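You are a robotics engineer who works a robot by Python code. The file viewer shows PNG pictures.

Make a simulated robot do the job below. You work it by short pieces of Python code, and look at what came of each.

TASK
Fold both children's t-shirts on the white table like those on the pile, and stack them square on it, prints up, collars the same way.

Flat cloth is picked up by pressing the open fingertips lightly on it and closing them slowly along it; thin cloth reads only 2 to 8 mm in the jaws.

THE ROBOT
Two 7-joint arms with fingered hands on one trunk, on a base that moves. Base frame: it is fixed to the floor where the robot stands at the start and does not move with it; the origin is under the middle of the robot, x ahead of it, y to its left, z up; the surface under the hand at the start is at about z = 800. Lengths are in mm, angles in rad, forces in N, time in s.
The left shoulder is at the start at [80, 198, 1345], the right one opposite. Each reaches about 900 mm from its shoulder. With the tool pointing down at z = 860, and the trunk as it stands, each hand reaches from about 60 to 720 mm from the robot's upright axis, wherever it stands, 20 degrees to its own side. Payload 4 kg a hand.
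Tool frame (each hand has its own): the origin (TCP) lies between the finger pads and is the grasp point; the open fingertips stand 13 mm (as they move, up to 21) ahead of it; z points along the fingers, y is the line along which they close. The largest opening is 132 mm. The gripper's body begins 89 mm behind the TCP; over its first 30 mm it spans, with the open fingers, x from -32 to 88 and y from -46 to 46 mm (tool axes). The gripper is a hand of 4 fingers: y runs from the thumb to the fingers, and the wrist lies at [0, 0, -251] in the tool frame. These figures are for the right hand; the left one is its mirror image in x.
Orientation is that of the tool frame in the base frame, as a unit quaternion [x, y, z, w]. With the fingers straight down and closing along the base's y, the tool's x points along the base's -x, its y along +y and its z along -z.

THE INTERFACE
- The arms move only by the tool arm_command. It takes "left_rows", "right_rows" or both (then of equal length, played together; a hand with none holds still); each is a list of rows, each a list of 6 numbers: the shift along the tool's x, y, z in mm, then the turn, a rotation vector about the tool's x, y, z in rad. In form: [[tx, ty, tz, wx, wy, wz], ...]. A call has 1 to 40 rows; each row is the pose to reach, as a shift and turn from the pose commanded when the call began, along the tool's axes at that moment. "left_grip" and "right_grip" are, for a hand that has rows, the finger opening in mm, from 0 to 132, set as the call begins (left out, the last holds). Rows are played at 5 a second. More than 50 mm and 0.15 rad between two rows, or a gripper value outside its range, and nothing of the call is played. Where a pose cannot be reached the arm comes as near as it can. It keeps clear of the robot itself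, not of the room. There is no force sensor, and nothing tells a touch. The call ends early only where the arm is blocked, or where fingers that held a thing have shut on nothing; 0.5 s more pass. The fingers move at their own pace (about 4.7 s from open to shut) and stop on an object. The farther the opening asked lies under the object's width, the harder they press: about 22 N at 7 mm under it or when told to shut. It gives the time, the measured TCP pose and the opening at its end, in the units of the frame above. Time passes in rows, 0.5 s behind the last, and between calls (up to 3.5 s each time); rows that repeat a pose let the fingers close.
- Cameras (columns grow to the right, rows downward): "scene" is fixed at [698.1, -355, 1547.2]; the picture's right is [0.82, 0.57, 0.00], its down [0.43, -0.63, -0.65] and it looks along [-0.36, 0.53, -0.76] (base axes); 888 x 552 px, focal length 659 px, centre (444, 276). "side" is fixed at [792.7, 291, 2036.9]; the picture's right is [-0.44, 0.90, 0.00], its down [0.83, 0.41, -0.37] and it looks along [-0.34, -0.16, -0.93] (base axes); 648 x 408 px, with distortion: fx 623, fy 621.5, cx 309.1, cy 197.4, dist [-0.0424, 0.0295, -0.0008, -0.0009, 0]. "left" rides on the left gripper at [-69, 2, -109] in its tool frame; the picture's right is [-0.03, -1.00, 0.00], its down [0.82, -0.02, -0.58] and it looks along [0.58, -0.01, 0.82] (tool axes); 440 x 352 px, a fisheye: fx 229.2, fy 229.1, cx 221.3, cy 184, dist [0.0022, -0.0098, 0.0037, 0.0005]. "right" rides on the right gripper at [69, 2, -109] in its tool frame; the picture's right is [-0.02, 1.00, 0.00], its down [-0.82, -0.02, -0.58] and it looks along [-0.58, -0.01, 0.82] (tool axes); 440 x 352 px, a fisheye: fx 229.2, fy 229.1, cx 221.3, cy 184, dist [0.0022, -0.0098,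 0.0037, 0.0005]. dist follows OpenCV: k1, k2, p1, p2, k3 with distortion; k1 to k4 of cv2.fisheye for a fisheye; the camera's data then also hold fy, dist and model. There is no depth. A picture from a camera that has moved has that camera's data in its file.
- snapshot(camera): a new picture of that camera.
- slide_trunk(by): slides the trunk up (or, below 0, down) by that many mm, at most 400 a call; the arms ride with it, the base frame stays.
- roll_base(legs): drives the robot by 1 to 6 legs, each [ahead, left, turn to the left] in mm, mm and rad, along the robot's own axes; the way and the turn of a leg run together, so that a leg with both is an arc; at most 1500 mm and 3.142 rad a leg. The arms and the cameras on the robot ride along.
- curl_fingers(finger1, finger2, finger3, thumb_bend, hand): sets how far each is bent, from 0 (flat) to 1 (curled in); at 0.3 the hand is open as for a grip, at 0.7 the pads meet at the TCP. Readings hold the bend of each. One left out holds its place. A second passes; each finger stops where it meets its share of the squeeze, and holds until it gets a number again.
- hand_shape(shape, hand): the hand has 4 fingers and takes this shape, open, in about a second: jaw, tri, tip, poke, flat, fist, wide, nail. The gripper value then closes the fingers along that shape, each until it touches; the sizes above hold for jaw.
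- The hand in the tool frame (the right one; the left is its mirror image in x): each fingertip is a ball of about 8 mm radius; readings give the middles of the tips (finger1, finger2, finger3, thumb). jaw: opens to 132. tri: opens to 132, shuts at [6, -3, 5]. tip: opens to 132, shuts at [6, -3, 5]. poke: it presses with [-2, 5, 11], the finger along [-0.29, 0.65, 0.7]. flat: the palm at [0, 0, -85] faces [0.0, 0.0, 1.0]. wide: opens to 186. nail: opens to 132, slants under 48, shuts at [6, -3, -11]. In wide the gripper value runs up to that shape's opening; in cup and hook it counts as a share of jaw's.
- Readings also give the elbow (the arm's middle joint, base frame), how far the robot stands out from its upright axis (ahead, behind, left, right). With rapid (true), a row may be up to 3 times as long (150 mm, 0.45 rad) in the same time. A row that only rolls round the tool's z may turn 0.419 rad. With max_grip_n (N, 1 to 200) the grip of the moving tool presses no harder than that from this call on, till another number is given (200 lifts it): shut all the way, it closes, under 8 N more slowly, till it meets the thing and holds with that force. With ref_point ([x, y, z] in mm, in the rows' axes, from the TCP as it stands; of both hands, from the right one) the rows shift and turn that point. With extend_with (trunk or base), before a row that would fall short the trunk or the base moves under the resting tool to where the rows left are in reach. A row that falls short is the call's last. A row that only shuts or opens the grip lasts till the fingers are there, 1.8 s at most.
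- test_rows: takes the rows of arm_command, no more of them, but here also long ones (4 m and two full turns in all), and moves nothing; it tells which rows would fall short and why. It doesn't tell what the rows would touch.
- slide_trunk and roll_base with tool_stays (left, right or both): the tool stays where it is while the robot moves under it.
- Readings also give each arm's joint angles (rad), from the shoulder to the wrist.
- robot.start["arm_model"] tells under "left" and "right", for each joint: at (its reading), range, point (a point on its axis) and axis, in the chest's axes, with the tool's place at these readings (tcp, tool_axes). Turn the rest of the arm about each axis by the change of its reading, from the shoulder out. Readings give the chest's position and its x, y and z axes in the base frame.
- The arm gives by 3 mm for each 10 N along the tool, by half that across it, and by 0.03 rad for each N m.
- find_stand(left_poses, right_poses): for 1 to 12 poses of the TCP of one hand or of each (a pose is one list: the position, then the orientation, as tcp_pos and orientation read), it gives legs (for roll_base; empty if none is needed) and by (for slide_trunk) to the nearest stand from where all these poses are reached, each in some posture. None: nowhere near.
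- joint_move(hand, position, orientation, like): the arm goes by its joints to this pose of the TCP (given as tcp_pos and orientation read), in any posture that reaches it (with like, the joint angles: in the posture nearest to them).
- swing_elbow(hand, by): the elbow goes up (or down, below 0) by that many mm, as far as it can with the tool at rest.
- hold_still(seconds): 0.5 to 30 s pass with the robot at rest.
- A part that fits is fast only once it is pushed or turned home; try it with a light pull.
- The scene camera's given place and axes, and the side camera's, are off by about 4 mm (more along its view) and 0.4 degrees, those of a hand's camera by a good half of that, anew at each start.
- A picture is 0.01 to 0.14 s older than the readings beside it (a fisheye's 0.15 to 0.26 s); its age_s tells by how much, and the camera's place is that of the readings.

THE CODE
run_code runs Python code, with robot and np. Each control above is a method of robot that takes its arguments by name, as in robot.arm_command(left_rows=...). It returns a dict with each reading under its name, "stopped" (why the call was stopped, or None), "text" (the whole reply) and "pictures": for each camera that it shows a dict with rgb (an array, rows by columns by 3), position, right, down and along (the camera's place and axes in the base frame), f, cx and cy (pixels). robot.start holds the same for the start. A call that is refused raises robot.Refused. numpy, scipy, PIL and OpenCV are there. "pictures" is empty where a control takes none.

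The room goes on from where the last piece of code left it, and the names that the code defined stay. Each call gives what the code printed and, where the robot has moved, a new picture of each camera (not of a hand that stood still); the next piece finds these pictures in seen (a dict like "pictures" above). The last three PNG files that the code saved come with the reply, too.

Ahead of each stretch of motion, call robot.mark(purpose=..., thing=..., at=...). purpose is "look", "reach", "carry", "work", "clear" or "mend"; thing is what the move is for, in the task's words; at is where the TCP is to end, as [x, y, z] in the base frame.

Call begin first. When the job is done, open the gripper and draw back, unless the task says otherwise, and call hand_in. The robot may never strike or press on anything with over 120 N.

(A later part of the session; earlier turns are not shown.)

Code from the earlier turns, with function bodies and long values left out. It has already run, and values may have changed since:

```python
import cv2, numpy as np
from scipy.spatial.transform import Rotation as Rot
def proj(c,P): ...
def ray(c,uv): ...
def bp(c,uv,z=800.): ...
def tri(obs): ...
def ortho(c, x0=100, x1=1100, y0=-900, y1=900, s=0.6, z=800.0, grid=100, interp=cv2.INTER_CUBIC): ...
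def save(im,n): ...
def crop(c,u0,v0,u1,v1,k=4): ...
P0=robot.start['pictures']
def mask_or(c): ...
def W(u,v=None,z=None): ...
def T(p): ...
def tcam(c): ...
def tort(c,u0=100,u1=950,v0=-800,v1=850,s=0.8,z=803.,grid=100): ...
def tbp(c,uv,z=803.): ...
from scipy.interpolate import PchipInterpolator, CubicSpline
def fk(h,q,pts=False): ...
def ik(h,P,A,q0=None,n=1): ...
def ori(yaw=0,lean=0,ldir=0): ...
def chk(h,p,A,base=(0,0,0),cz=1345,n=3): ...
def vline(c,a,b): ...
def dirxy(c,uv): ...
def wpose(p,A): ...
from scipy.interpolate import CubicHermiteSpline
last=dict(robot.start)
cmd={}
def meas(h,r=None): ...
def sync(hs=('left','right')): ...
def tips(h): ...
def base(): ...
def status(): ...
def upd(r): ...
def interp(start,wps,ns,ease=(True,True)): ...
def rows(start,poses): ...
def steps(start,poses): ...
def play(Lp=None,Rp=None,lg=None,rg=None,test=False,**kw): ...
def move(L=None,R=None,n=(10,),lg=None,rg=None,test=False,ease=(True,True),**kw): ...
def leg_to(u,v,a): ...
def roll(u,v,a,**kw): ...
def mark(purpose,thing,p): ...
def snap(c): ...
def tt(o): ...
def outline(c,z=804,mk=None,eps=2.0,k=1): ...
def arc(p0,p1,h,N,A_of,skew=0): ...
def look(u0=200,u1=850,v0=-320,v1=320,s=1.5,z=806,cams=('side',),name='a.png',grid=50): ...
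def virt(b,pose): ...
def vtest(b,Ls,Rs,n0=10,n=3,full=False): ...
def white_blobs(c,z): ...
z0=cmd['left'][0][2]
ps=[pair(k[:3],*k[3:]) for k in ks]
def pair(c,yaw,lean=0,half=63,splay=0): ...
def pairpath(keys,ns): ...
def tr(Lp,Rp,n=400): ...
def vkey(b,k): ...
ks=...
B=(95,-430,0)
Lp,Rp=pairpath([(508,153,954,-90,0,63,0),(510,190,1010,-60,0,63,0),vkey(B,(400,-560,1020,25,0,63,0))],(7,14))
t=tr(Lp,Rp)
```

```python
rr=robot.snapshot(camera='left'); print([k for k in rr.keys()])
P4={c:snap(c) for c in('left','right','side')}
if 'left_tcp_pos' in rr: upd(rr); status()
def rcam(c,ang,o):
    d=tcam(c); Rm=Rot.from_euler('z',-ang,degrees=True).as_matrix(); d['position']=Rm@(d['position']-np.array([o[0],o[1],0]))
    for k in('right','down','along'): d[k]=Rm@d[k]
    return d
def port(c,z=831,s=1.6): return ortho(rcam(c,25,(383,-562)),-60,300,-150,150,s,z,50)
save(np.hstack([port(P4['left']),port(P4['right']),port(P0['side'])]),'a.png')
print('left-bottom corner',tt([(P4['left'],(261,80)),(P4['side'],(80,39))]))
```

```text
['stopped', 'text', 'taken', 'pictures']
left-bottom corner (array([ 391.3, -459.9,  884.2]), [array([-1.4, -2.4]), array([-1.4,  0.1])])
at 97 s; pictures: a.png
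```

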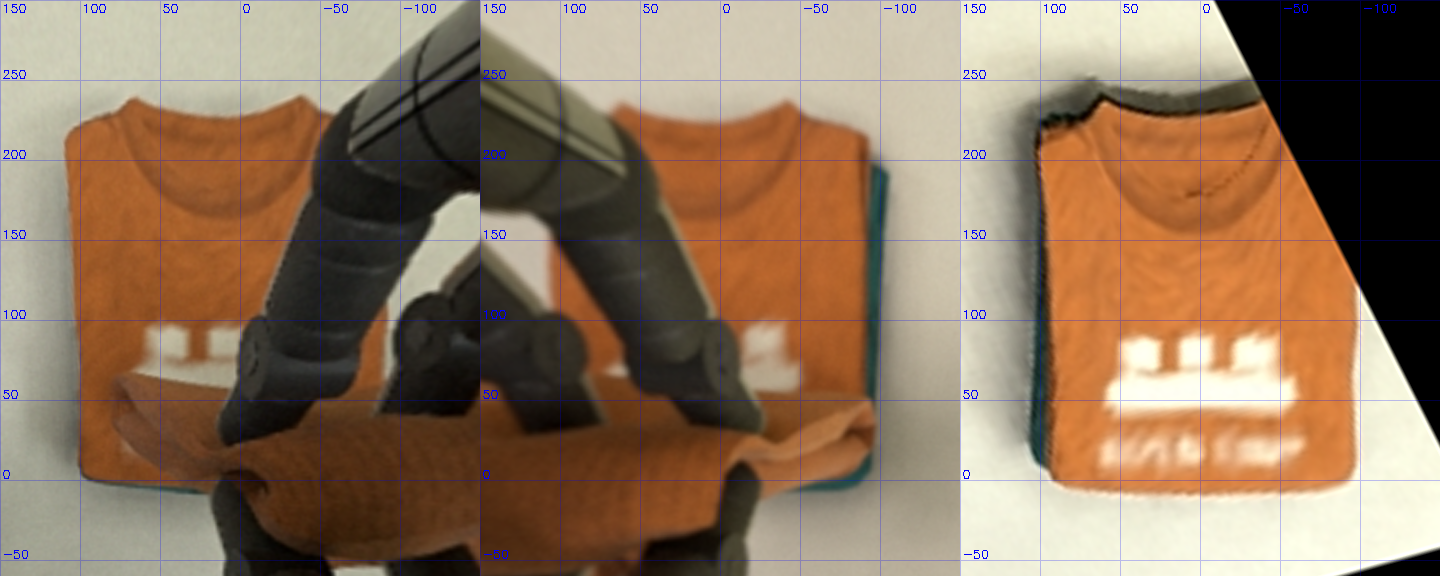

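```python
PA=np.radians(25); pa=np.array([np.cos(PA),np.sin(PA)]); pb=np.array([-pa[1],pa[0]]); PO=np.array([383,-562.])
def pk(a,b,z,yaw=26.3,lean=0,half=63,sp=0): p=PO+a*pa+b*pb; return (p[0],p[1],z,yaw,lean,half,sp)
def curkey(lean=0,sp=0):
    l,r=cmd['left'][0],cmd['right'][0]; d=l-r; c=(l+r)/2
    return (c[0],c[1],c[2],np.degrees(np.arctan2(-d[0],d[1])),lean,np.hypot(d[0],d[1])/2,sp)
print(curkey())
Lp,Rp=pairpath([curkey(),pk(-12,7,1003),pk(-10,7,984)],(5,3))
t=tr(Lp,Rp); print(t)
L2,R2=pairpath([curkey(),pk(-12,7,1003),pk(-10,7,984),pk(56,8,969,lean=5),pk(107,9,937,lean=11),pk(137,10,897,lean=17),pk(150,10,867,lean=20)],(5,3,4,3,3,3)); print(tr(L2,R2))
if t.startswith('every row'):
    play(Lp,Rp); status()
    save(np.hstack([port(snap('left')),port(snap('right')),port(snap('side'))]),'a.png')
```

```text
(np.float64(397.78152701033844), np.float64(-563.6947239147476), np.float64(1020.6500000000001), np.float64(24.94640008892582), 0, np.float64(63.107249979697244), 0)
every row is in reach
every row is in reach
t 102.5 stopped None base [ 9.49400e+01 -4.32964e+02 -3.00000e-03] chest z 1418.0
left [ 343.2 -504.5  984.4] err [ 0.1 -1.1  0.4] 0.005 grip 6.3 tipz [978.2 980.9 981.9 980.1] q [-1.   -0.6   1.12  1.44  2.09  2.59  0.4 ]
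right [ 399.5 -617.2  984.3] err [ 0.6 -0.9  0.3] 0.004 grip 5.9 tipz [977.9 981.1 981.3 979.7] q [-0.07 -1.11  1.35  1.61  2.28  2.34 -1.25]
at 103 s; pictures: scene, right, left, side, a.png
```

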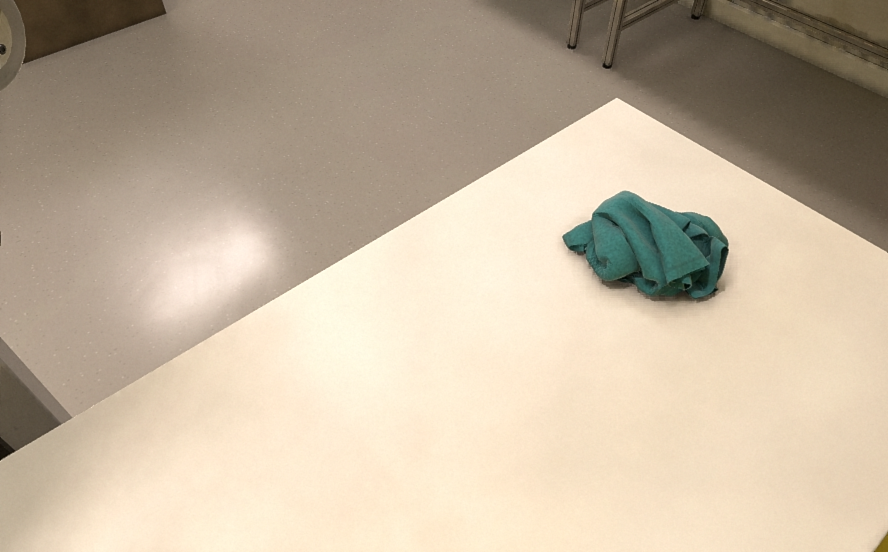

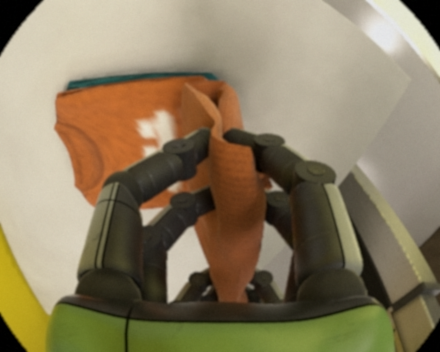

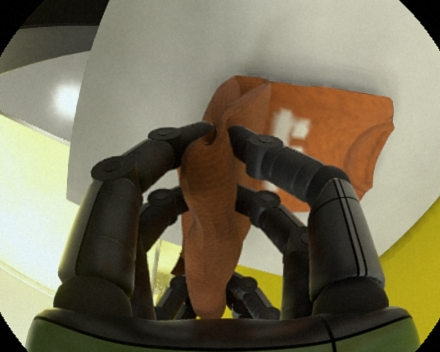

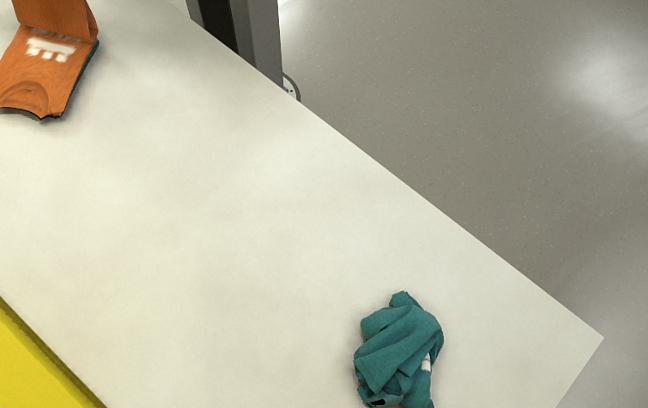

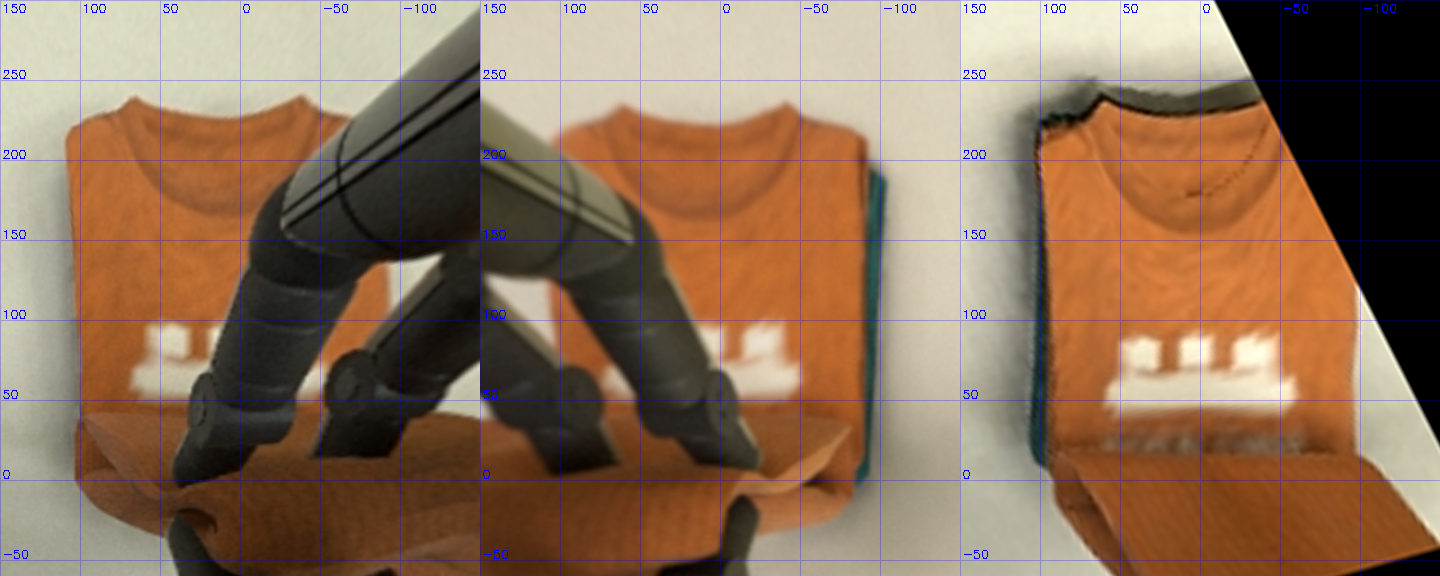

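```python
Lp,Rp=pairpath([curkey(),pk(56,8,967,lean=5),pk(107,9,935,lean=11),pk(137,10,897,lean=17),pk(150,10,868,lean=20)],(4,3,3,3))
t=tr(Lp,Rp); print(t)
if t.startswith('every row'):
    play(Lp,Rp); status()
    save(np.hstack([port(snap('left'),843),port(snap('right'),843),port(snap('side'),843)]),'a.png')
```

```text
every row is in reach
t 108.0 stopped None base [ 9.49400e+01 -4.32964e+02 -3.00000e-03] chest z 1418.2
left [ 487.4 -433.5  869.4] err [ 0.6 -0.5  1.4] 0.004 grip 6.6 tipz [867.1 871.6 865.  862.9] q [-0.38 -0.08  0.71  0.97  2.57  2.29  0.04]
right [ 543.4 -546.   869.6] err [0.8 0.1 1.6] 0.005 grip 6.3 tipz [867.6 872.1 865.8 862.1] q [-0.28  0.07  0.82  0.6   2.24  2.29 -1.02]
at 108 s; pictures: scene, right, left, side, a.png
```

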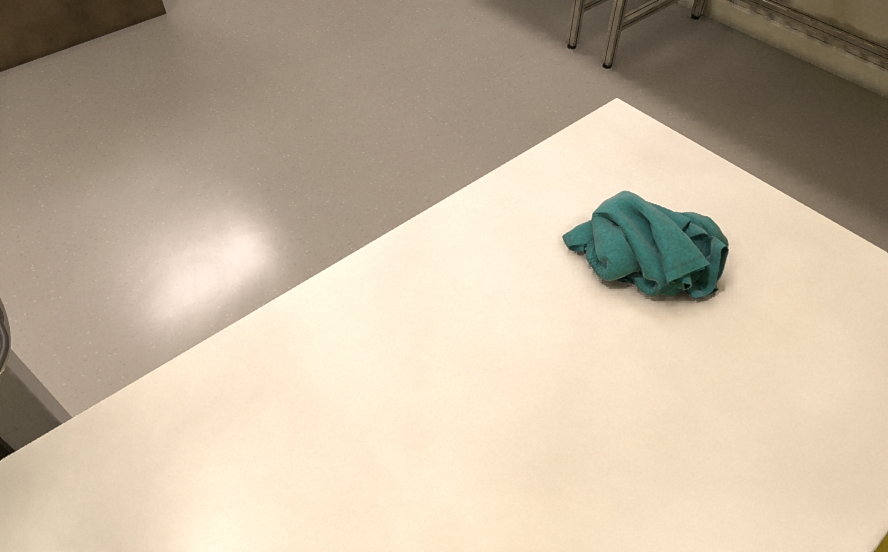

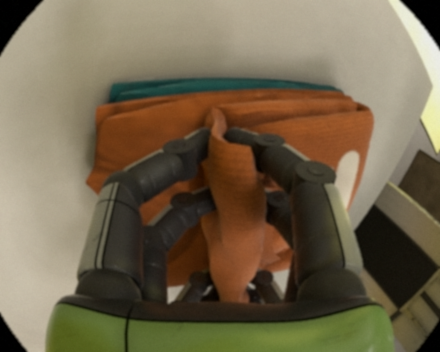

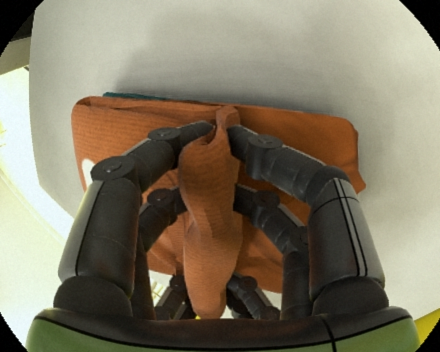

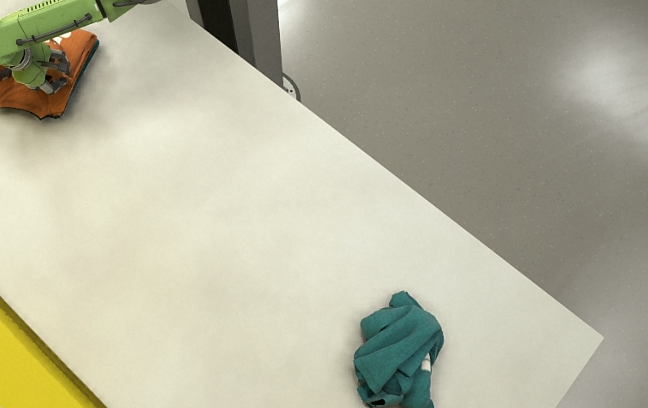

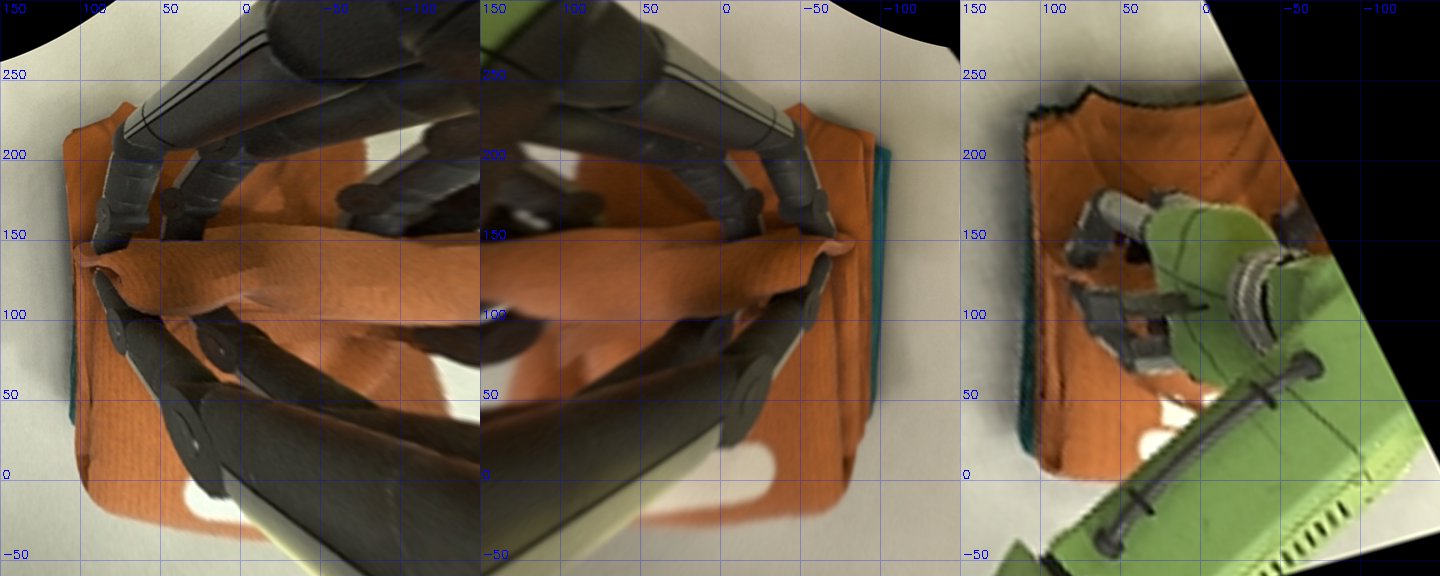

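```python
Lp,Rp=pairpath([curkey(20),pk(156,10,869,lean=10),pk(190,11,868,lean=0)],(4,4))
t=tr(Lp,Rp); print(t)
if t.startswith('every row'):
    mark('clear','orange t-shirt on the pile',pk(270,12,870)[:3])
    play(Lp,Rp,lg=30,rg=30); status()
    save(np.hstack([crop(snap('left'),60,60,380,320,2),crop(snap('right'),60,60,380,320,2)]),'b.png')
```

```text
every row is in reach
t 114.0 stopped None base [ 9.4844e+01 -4.3299e+02 -3.0000e-03] chest z 1418.0
left [ 522.4 -416.1  868.6] err [-0.3 -0.8  0.6] 0.003 grip 19.1 tipz [864.9 864.3 863.6 865.1] q [-0.47 -0.19  0.71  1.16  2.45  2.05  0.24]
right [ 579.1 -529.1  868.8] err [ 0.7 -0.9  0.8] 0.005 grip 29.4 tipz [864.3 863.1 864.6 863.5] q [-0.25 -0.12  0.81  0.93  2.5   1.97 -0.85]
at 114 s; pictures: scene, right, left, side, b.png
```

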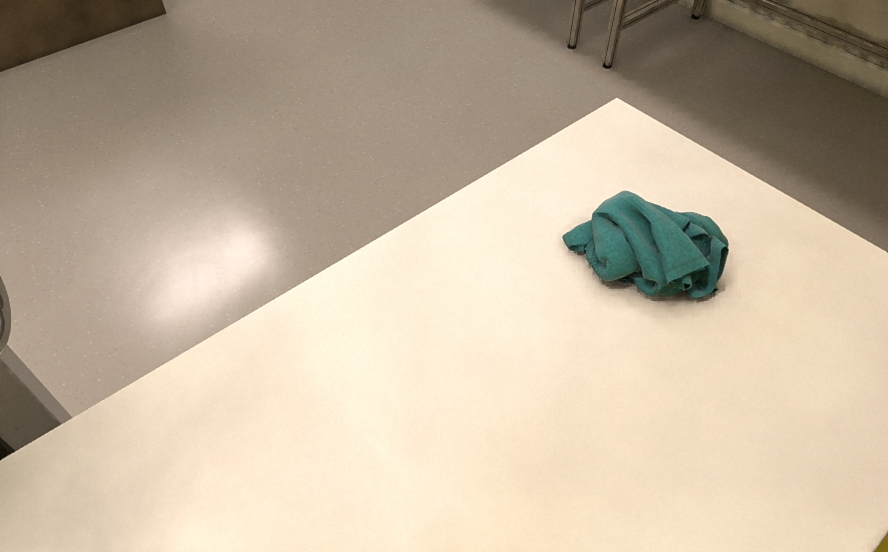

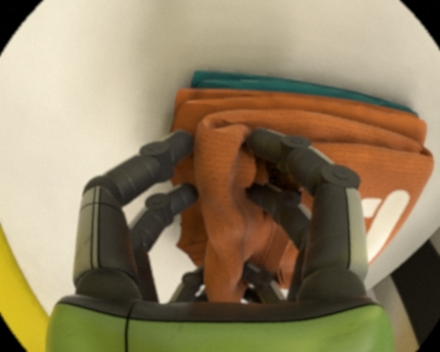

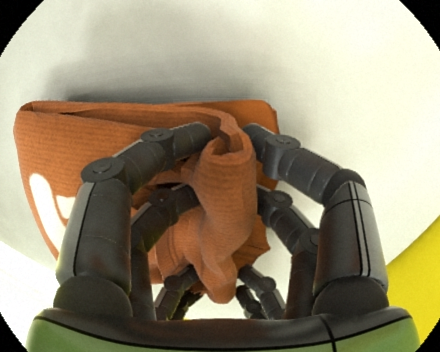

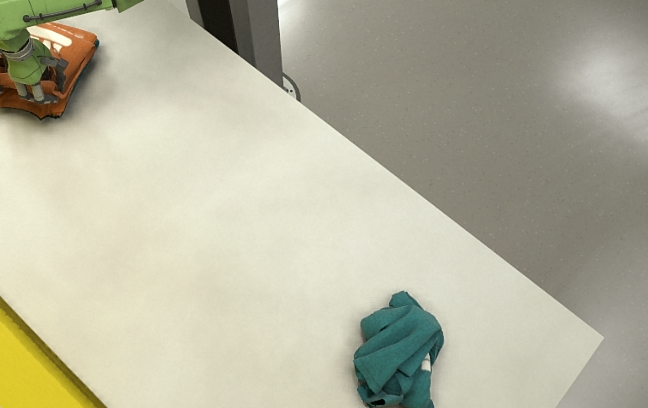

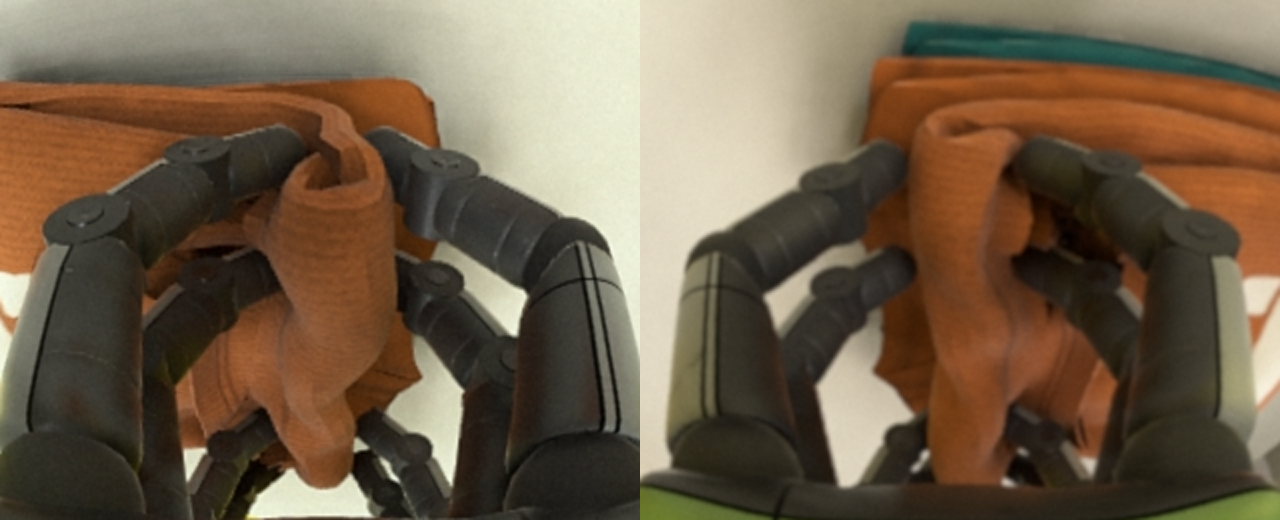

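```python
print(last['left_fingertips'],last['left_bend'],last['right_fingertips'],last['right_bend'])
save(np.hstack([port(snap('left'),850),port(snap('right'),850),port(snap('side'),850)]),'a.png'); save(crop(snap('side'),0,0,130,140,7),'b.png')
```

```text
[[-18.2, 12.7, 3.7], [18.7, 14.6, 4.4], [17.8, -16.1, 5.0], [-18.5, -16.1, 3.4]] [0.67, 0.66, 0.65, 0.64] [[18.0, 23.2, 4.4], [-18.3, 24.1, 5.7], [-18.7, -22.5, 4.3], [17.9, -22.4, 5.3]] [0.61, 0.6, 0.61, 0.61]
at 116 s; pictures: a.png, b.png
```

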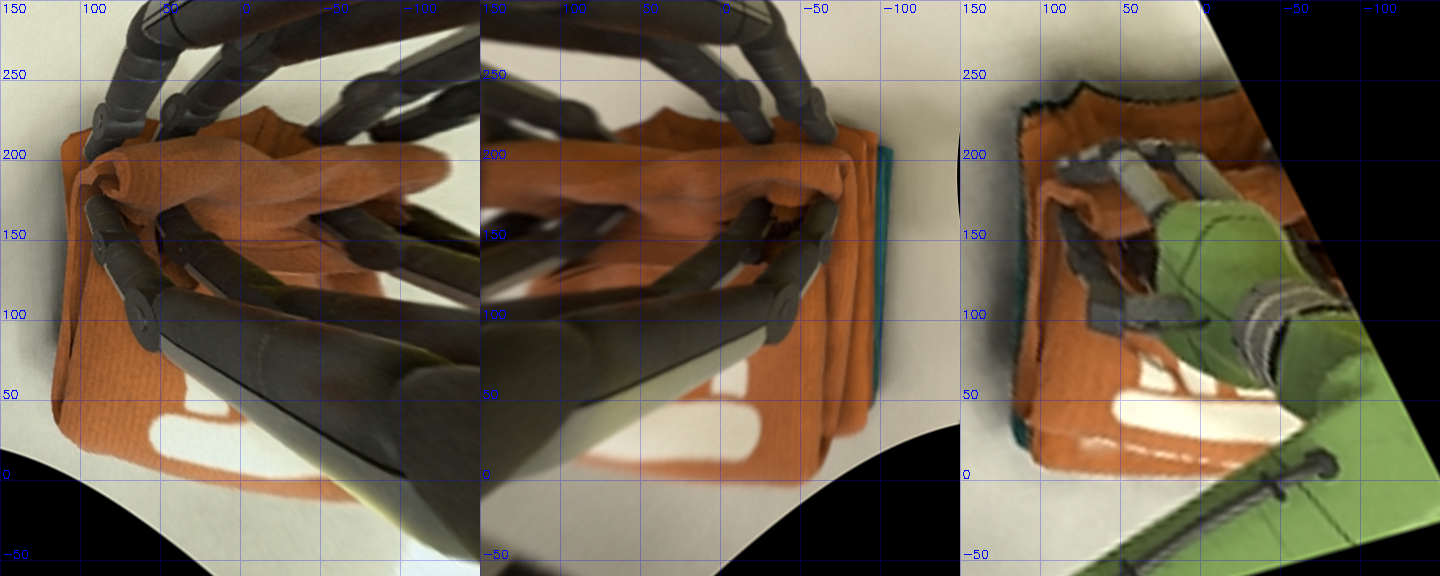

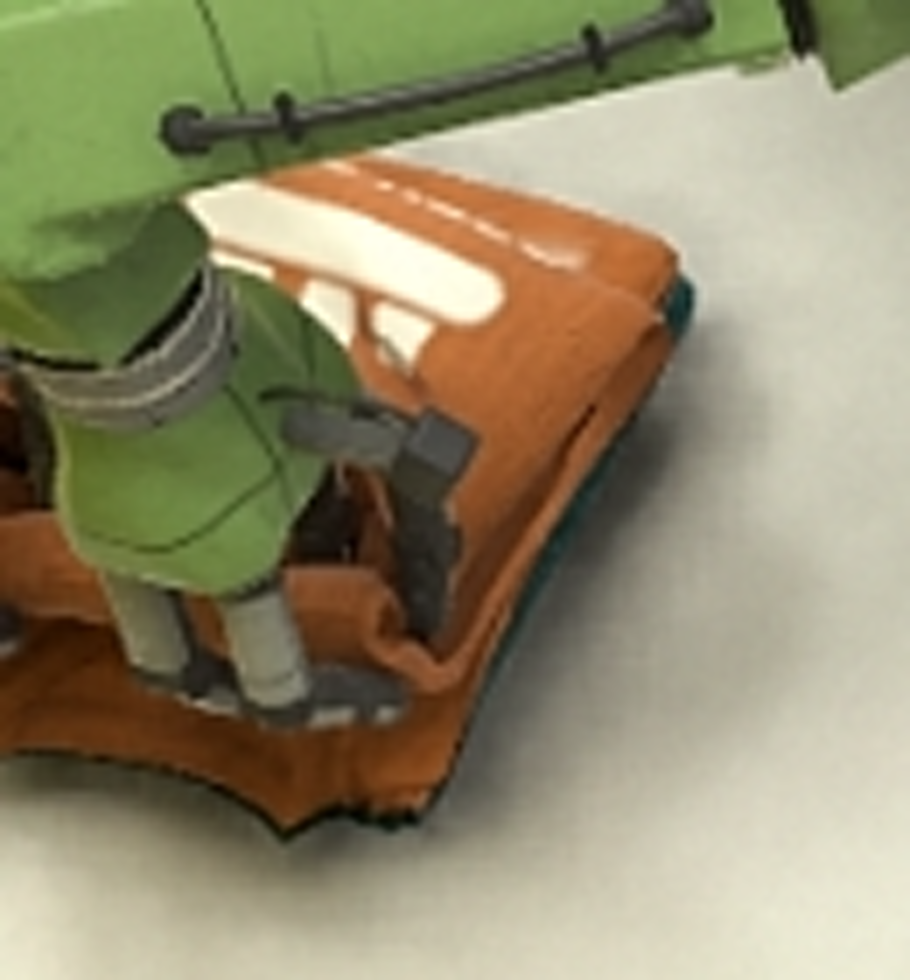

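```python
mark('mend','orange t-shirt on the pile',pk(155,8,869)[:3])
Lp,Rp=pairpath([curkey(),pk(188,11,868),pk(188,11,868)],(4,3))
play(Lp,Rp,lg=0,rg=0); status()
Lp,Rp=pairpath([curkey(),pk(156,7,867)],(7,))
t=tr(Lp,Rp); print(t)
if t.startswith('every row'):
    play(Lp,Rp); status()
save(np.hstack([port(snap('left'),850),port(snap('right'),850),port(snap('side'),850)]),'a.png'); save(crop(snap('side'),0,0,130,140,7),'b.png')
```

```text
t 119.4 stopped None base [ 9.49400e+01 -4.32964e+02 -3.00000e-03] chest z 1418.0
left [ 520.9 -417.2  868. ] err [ 0.1 -1.1  0. ] 0.003 grip 13.5 tipz [866.6 864.7 865.  864.6] q [-0.47 -0.19  0.71  1.16  2.45  2.05  0.24]
right [ 577.5 -529.4  868. ] err [ 0.8 -0.4  0. ] 0.004 grip 0.0 tipz [862.1 862.  862.3 861.9] q [-0.25 -0.13  0.81  0.94  2.5   1.97 -0.85]
every row is in reach
t 121.4 stopped None base [ 9.49400e+01 -4.32964e+02 -3.00000e-03] chest z 1418.0
left [ 494.1 -434.1  867.6] err [ 0.5 -0.9  0.6] 0.003 grip 13.5 tipz [866.2 864.3 864.6 864.2] q [-0.55 -0.25  0.72  1.22  2.44  2.07  0.31]
right [ 549.6 -547.   867.5] err [ 0.2 -0.8  0.5] 0.005 grip 0.0 tipz [861.5 861.5 861.9 861.4] q [-0.23 -0.27  0.86  1.04  2.48  2.   -0.89]
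at 122 s; pictures: scene, right, left, side, a.png, b.png
```

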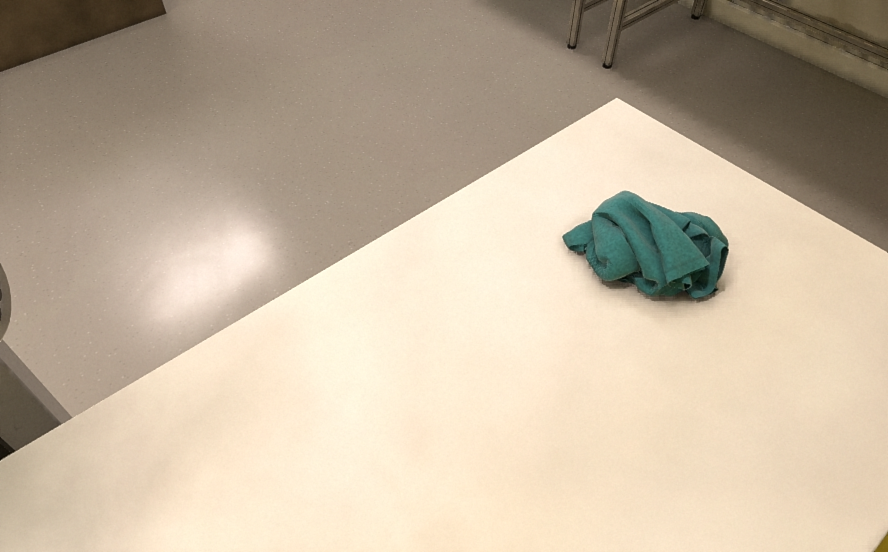

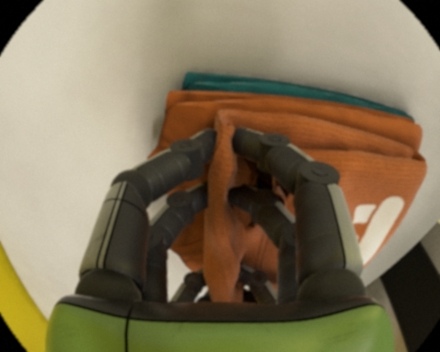

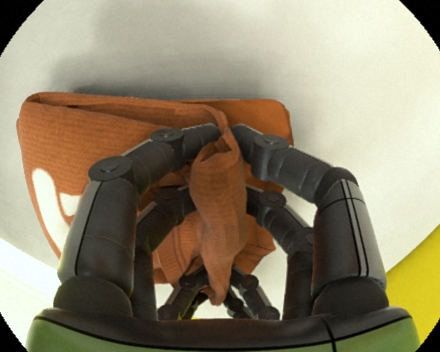

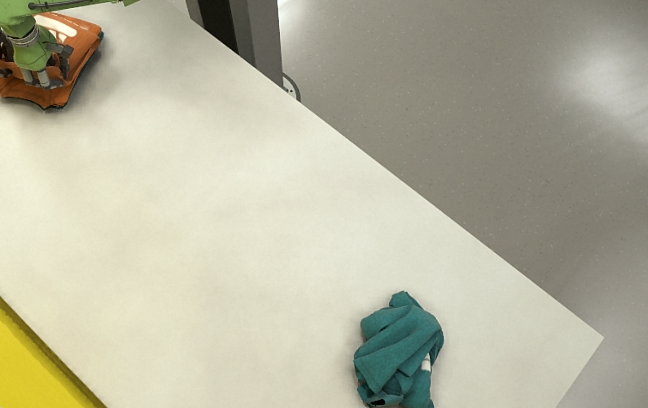

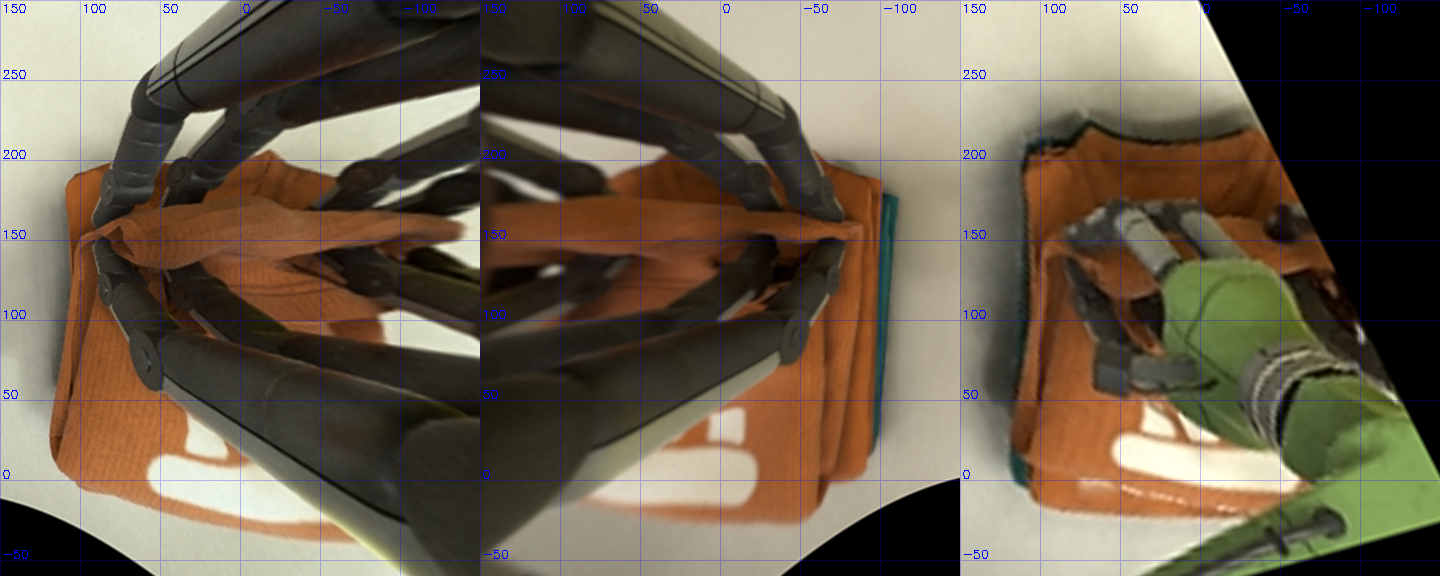

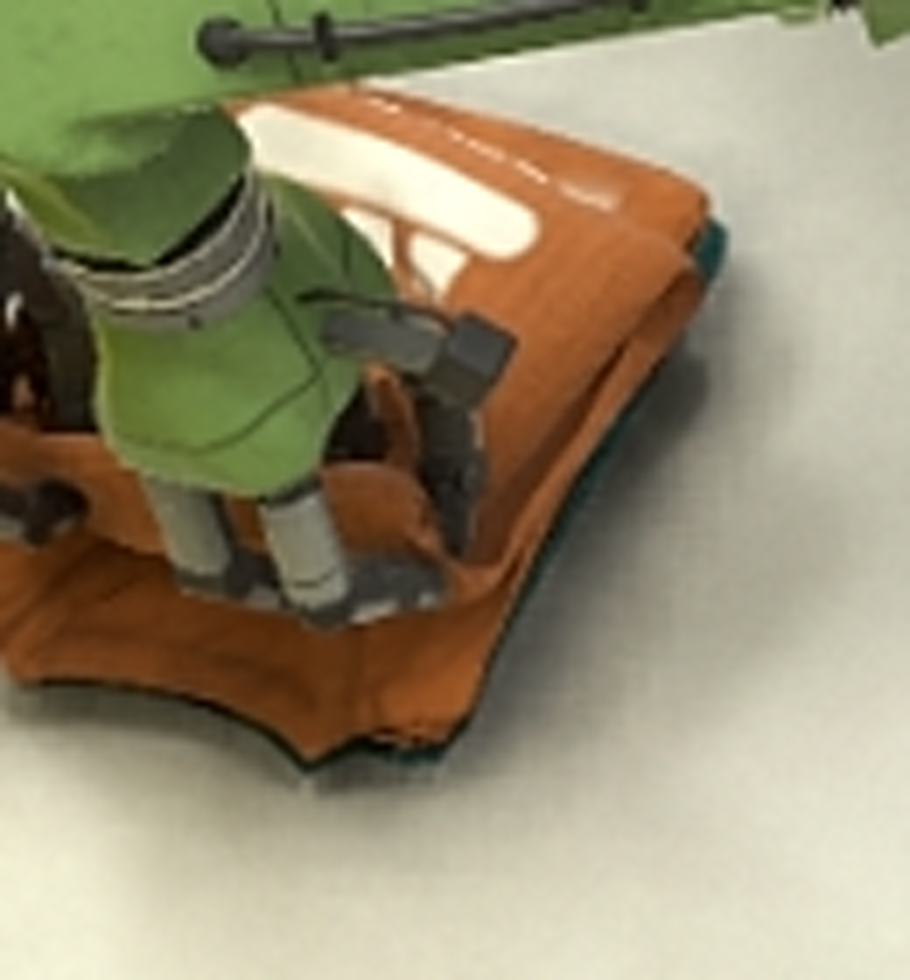

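```python
print(last['left_fingertips'],last['left_bend'],last['right_fingertips'],last['right_bend'])
save(crop(snap('left'),110,80,320,320,5),'a.png'); save(crop(snap('right'),120,70,330,310,5),'b.png')
```

```text
[[-18.1, 6.8, 1.4], [17.9, 11.0, 3.4], [18.0, -11.5, 3.0], [-18.4, -9.5, 3.3]] [0.71, 0.69, 0.7, 0.67] [[18.3, 11.6, 5.9], [-18.4, 8.0, 6.0], [-17.8, -9.1, 5.7], [17.7, -6.0, 6.1]] [0.67, 0.69, 0.69, 0.7]
at 122 s; pictures: a.png, b.png
```

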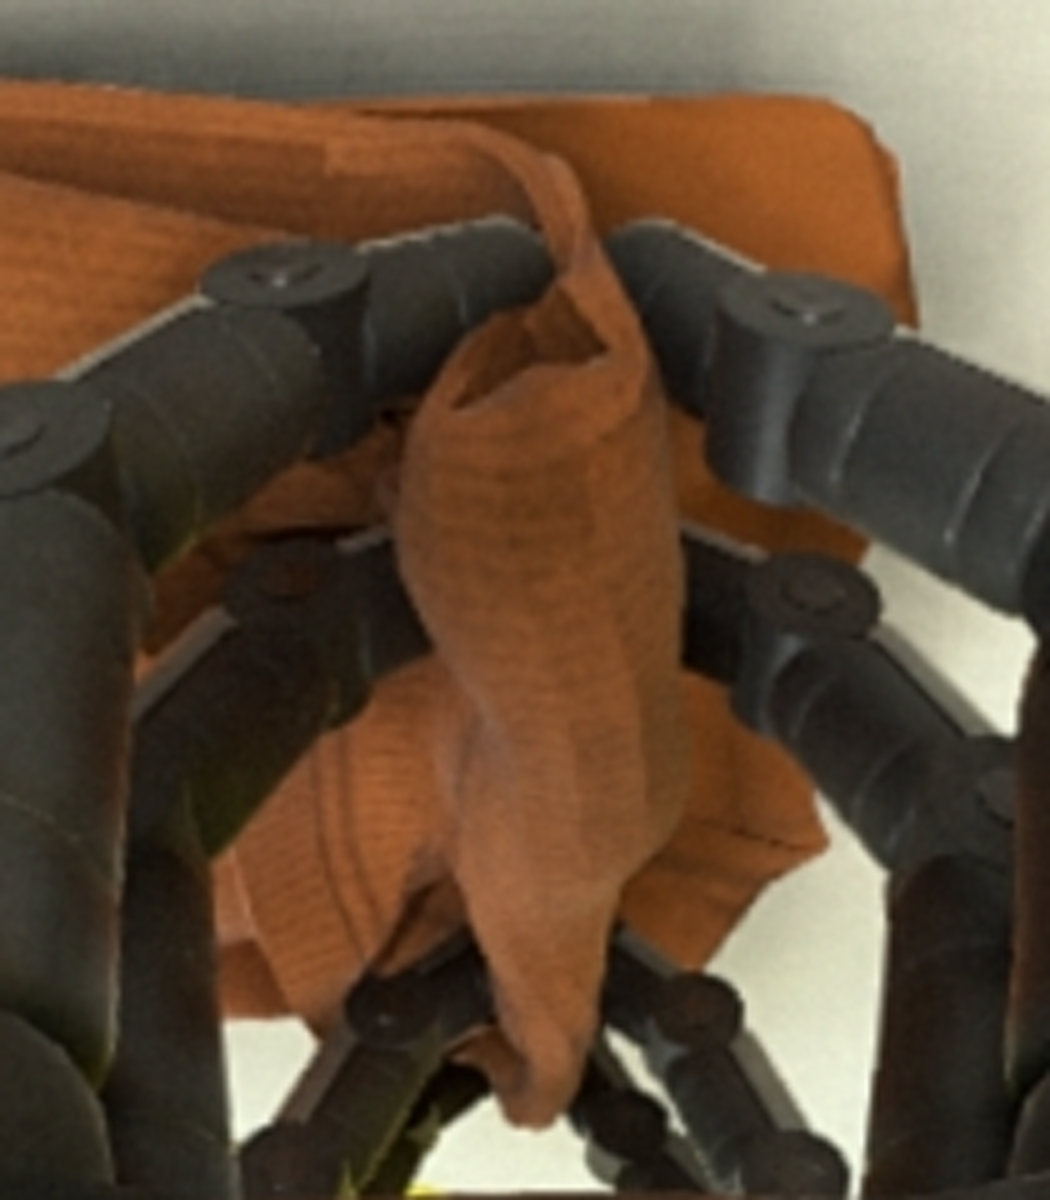

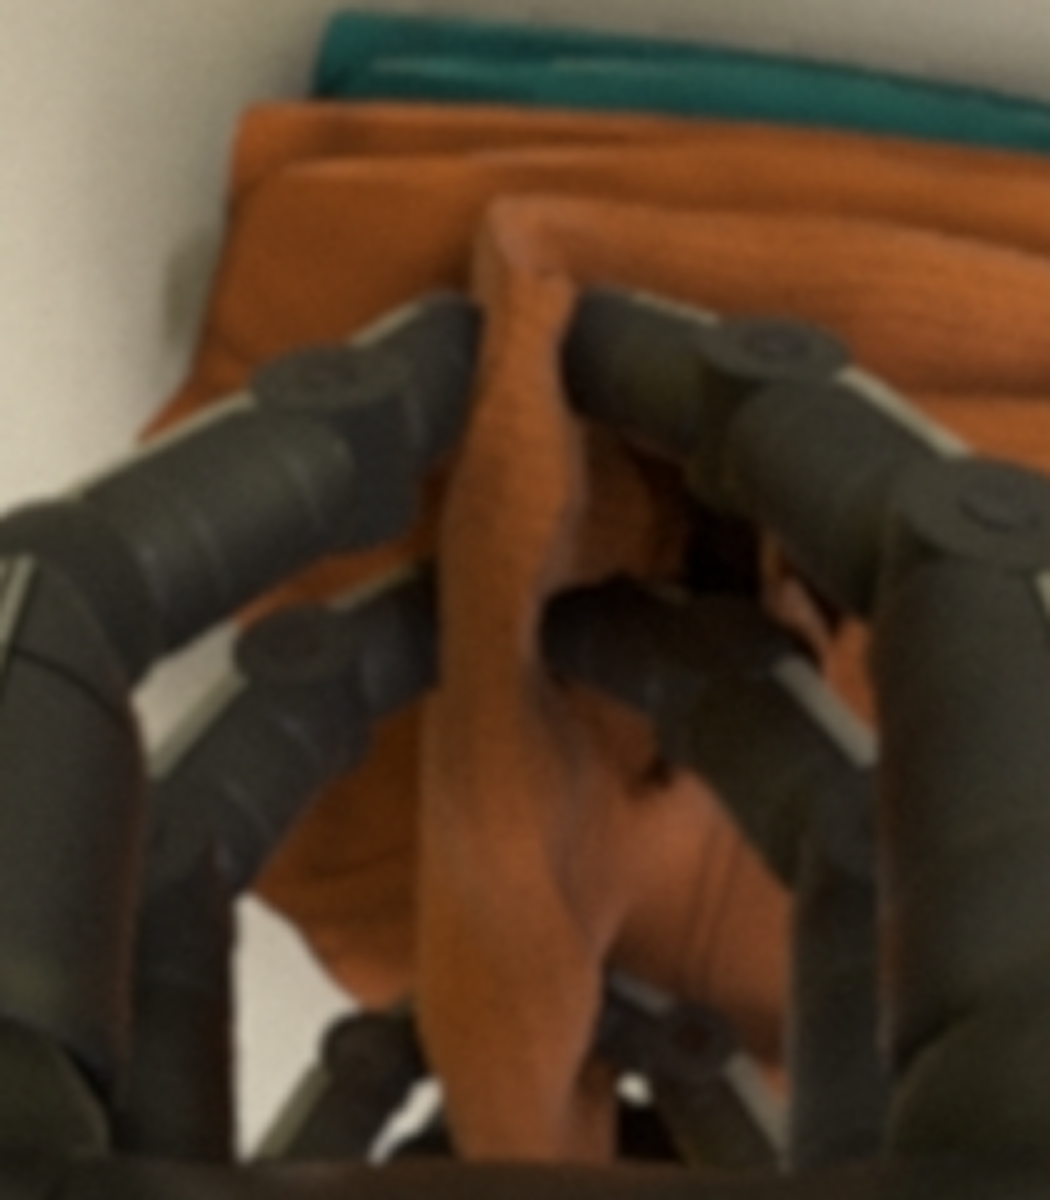

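```python
mark('mend','pile of t-shirts',pk(184,10,867)[:3])
Lp,Rp=pairpath([curkey(),pk(184,10,866)],(6,))
play(Lp,Rp); status()
save(np.hstack([port(snap('side'),831),port(P0['side'],831)]),'a.png'); save(crop(snap('side'),0,0,130,140,7),'b.png')
```

```text
t 123.2 stopped None base [ 9.49400e+01 -4.32964e+02 -3.00000e-03] chest z 1418.0
left [ 517.4 -419.6  866.4] err [-0.2 -0.9  0.4] 0.003 grip 13.5 tipz [865.  863.1 863.4 863. ] q [-0.48 -0.2   0.7   1.17  2.45  2.05  0.25]
right [ 573.9 -532.1  866.3] err [ 0.5 -0.5  0.3] 0.004 grip 0.0 tipz [860.3 860.3 860.7 860.2] q [-0.25 -0.15  0.81  0.95  2.5   1.97 -0.86]
at 124 s; pictures: scene, right, left, side, a.png, b.png
```

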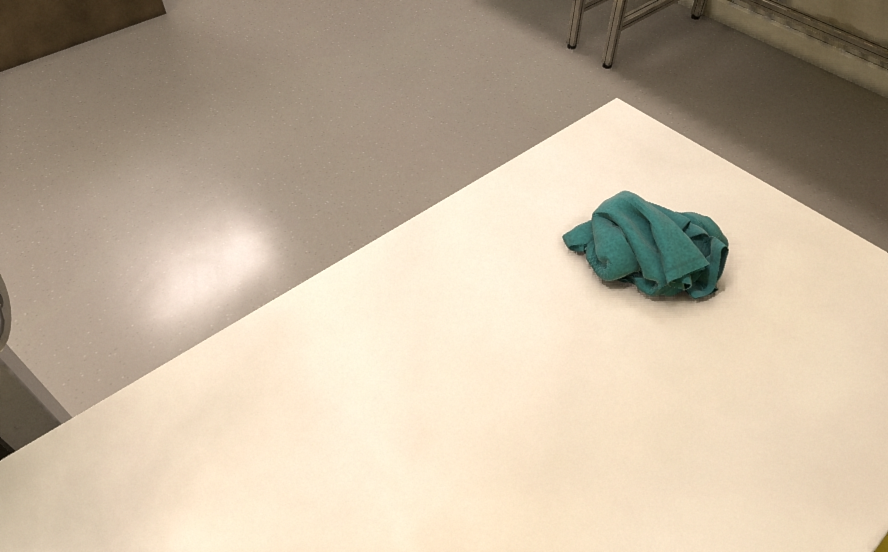

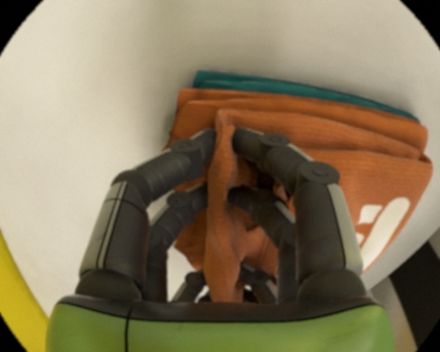

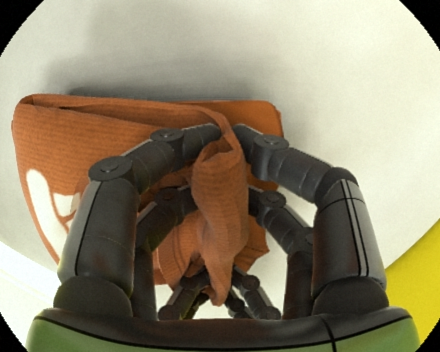

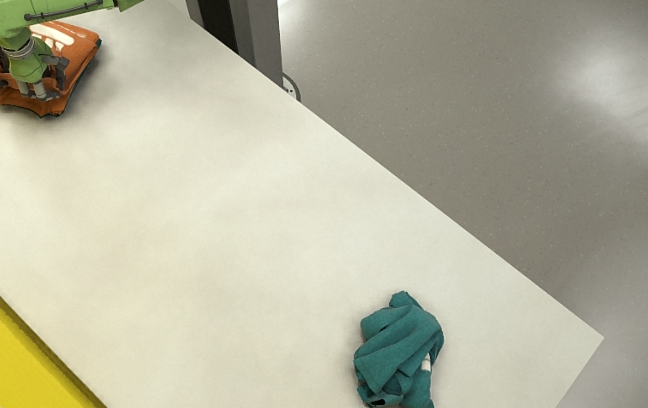

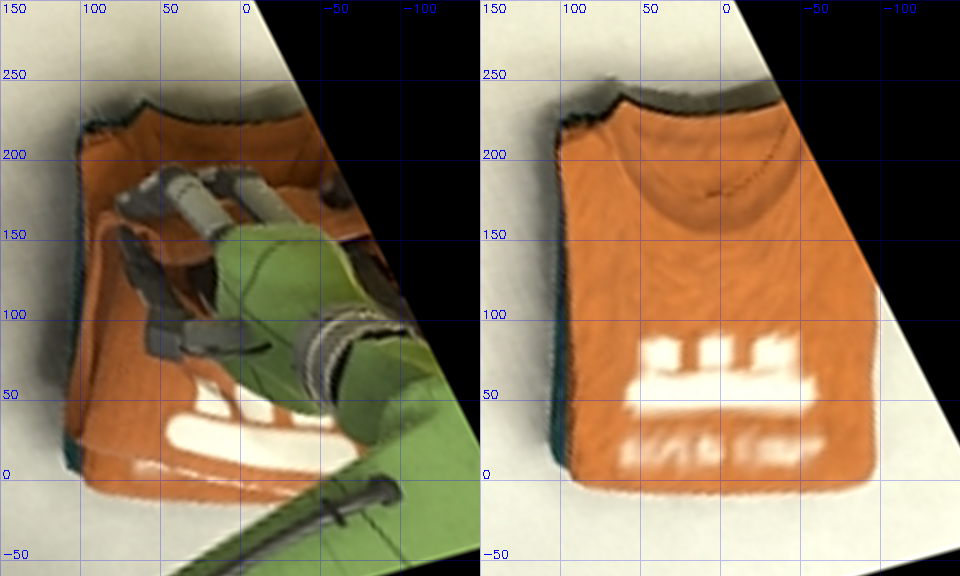

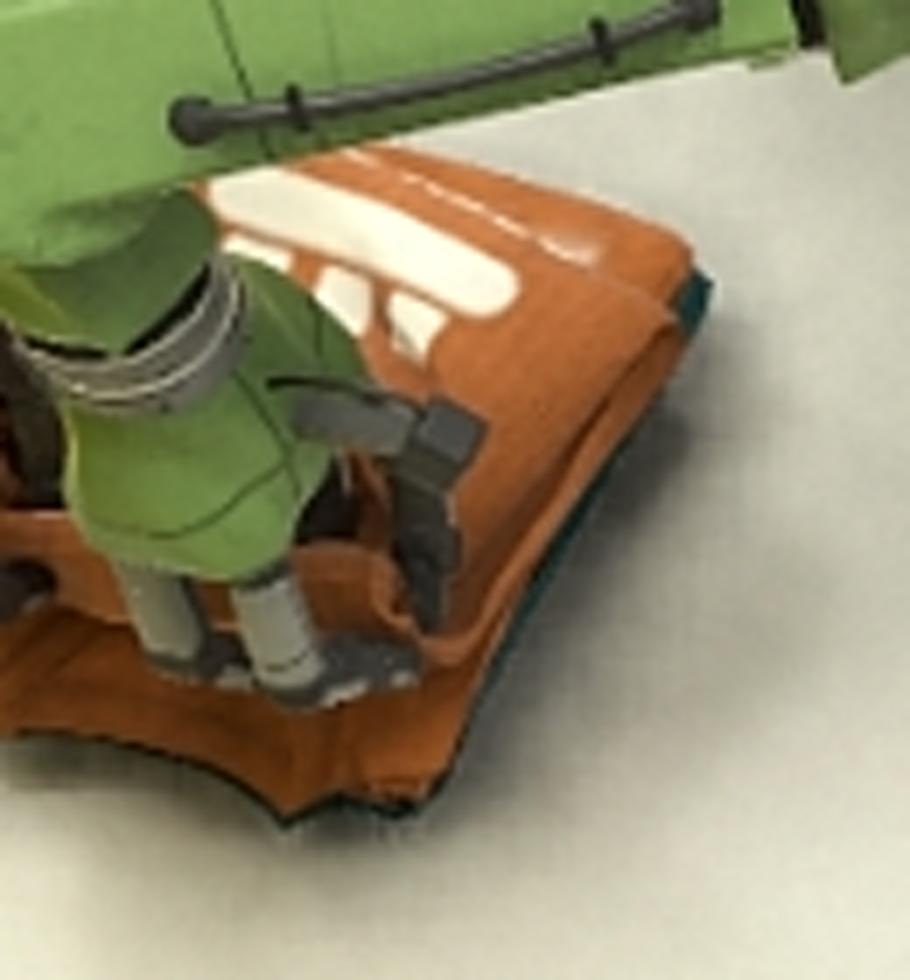

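```python
mark('mend','orange t-shirt on the pile',pk(155,9,872)[:3])
Lp,Rp=pairpath([curkey(),pk(178,10,893),pk(155,9,928)],(3,3))
t=tr(Lp,Rp); print(t)
if t.startswith('every row'):
    play(Lp,Rp); status()
save(np.hstack([crop(snap('left'),60,60,380,320,2),crop(snap('right'),60,60,380,320,2)]),'a.png'); save(crop(snap('side'),0,0,130,140,7),'b.png')
```

```text
every row is in reach
t 125.4 stopped None base [ 9.4844e+01 -4.3299e+02 -3.0000e-03] chest z 1418.0
left [ 491.9 -432.5  928.1] err [ 0.1 -0.7  0.1] 0.004 grip 13.5 tipz [926.6 924.6 925.2 924.8] q [-0.55 -0.32  0.89  1.26  2.3   2.31  0.16]
right [ 548.3 -545.4  927.8] err [ 0.7 -0.6 -0.2] 0.004 grip 0.0 tipz [921.9 921.8 922.1 921.7] q [-0.23 -0.34  1.03  1.08  2.36  2.21 -1.01]
at 126 s; pictures: scene, right, left, side, a.png, b.png
```

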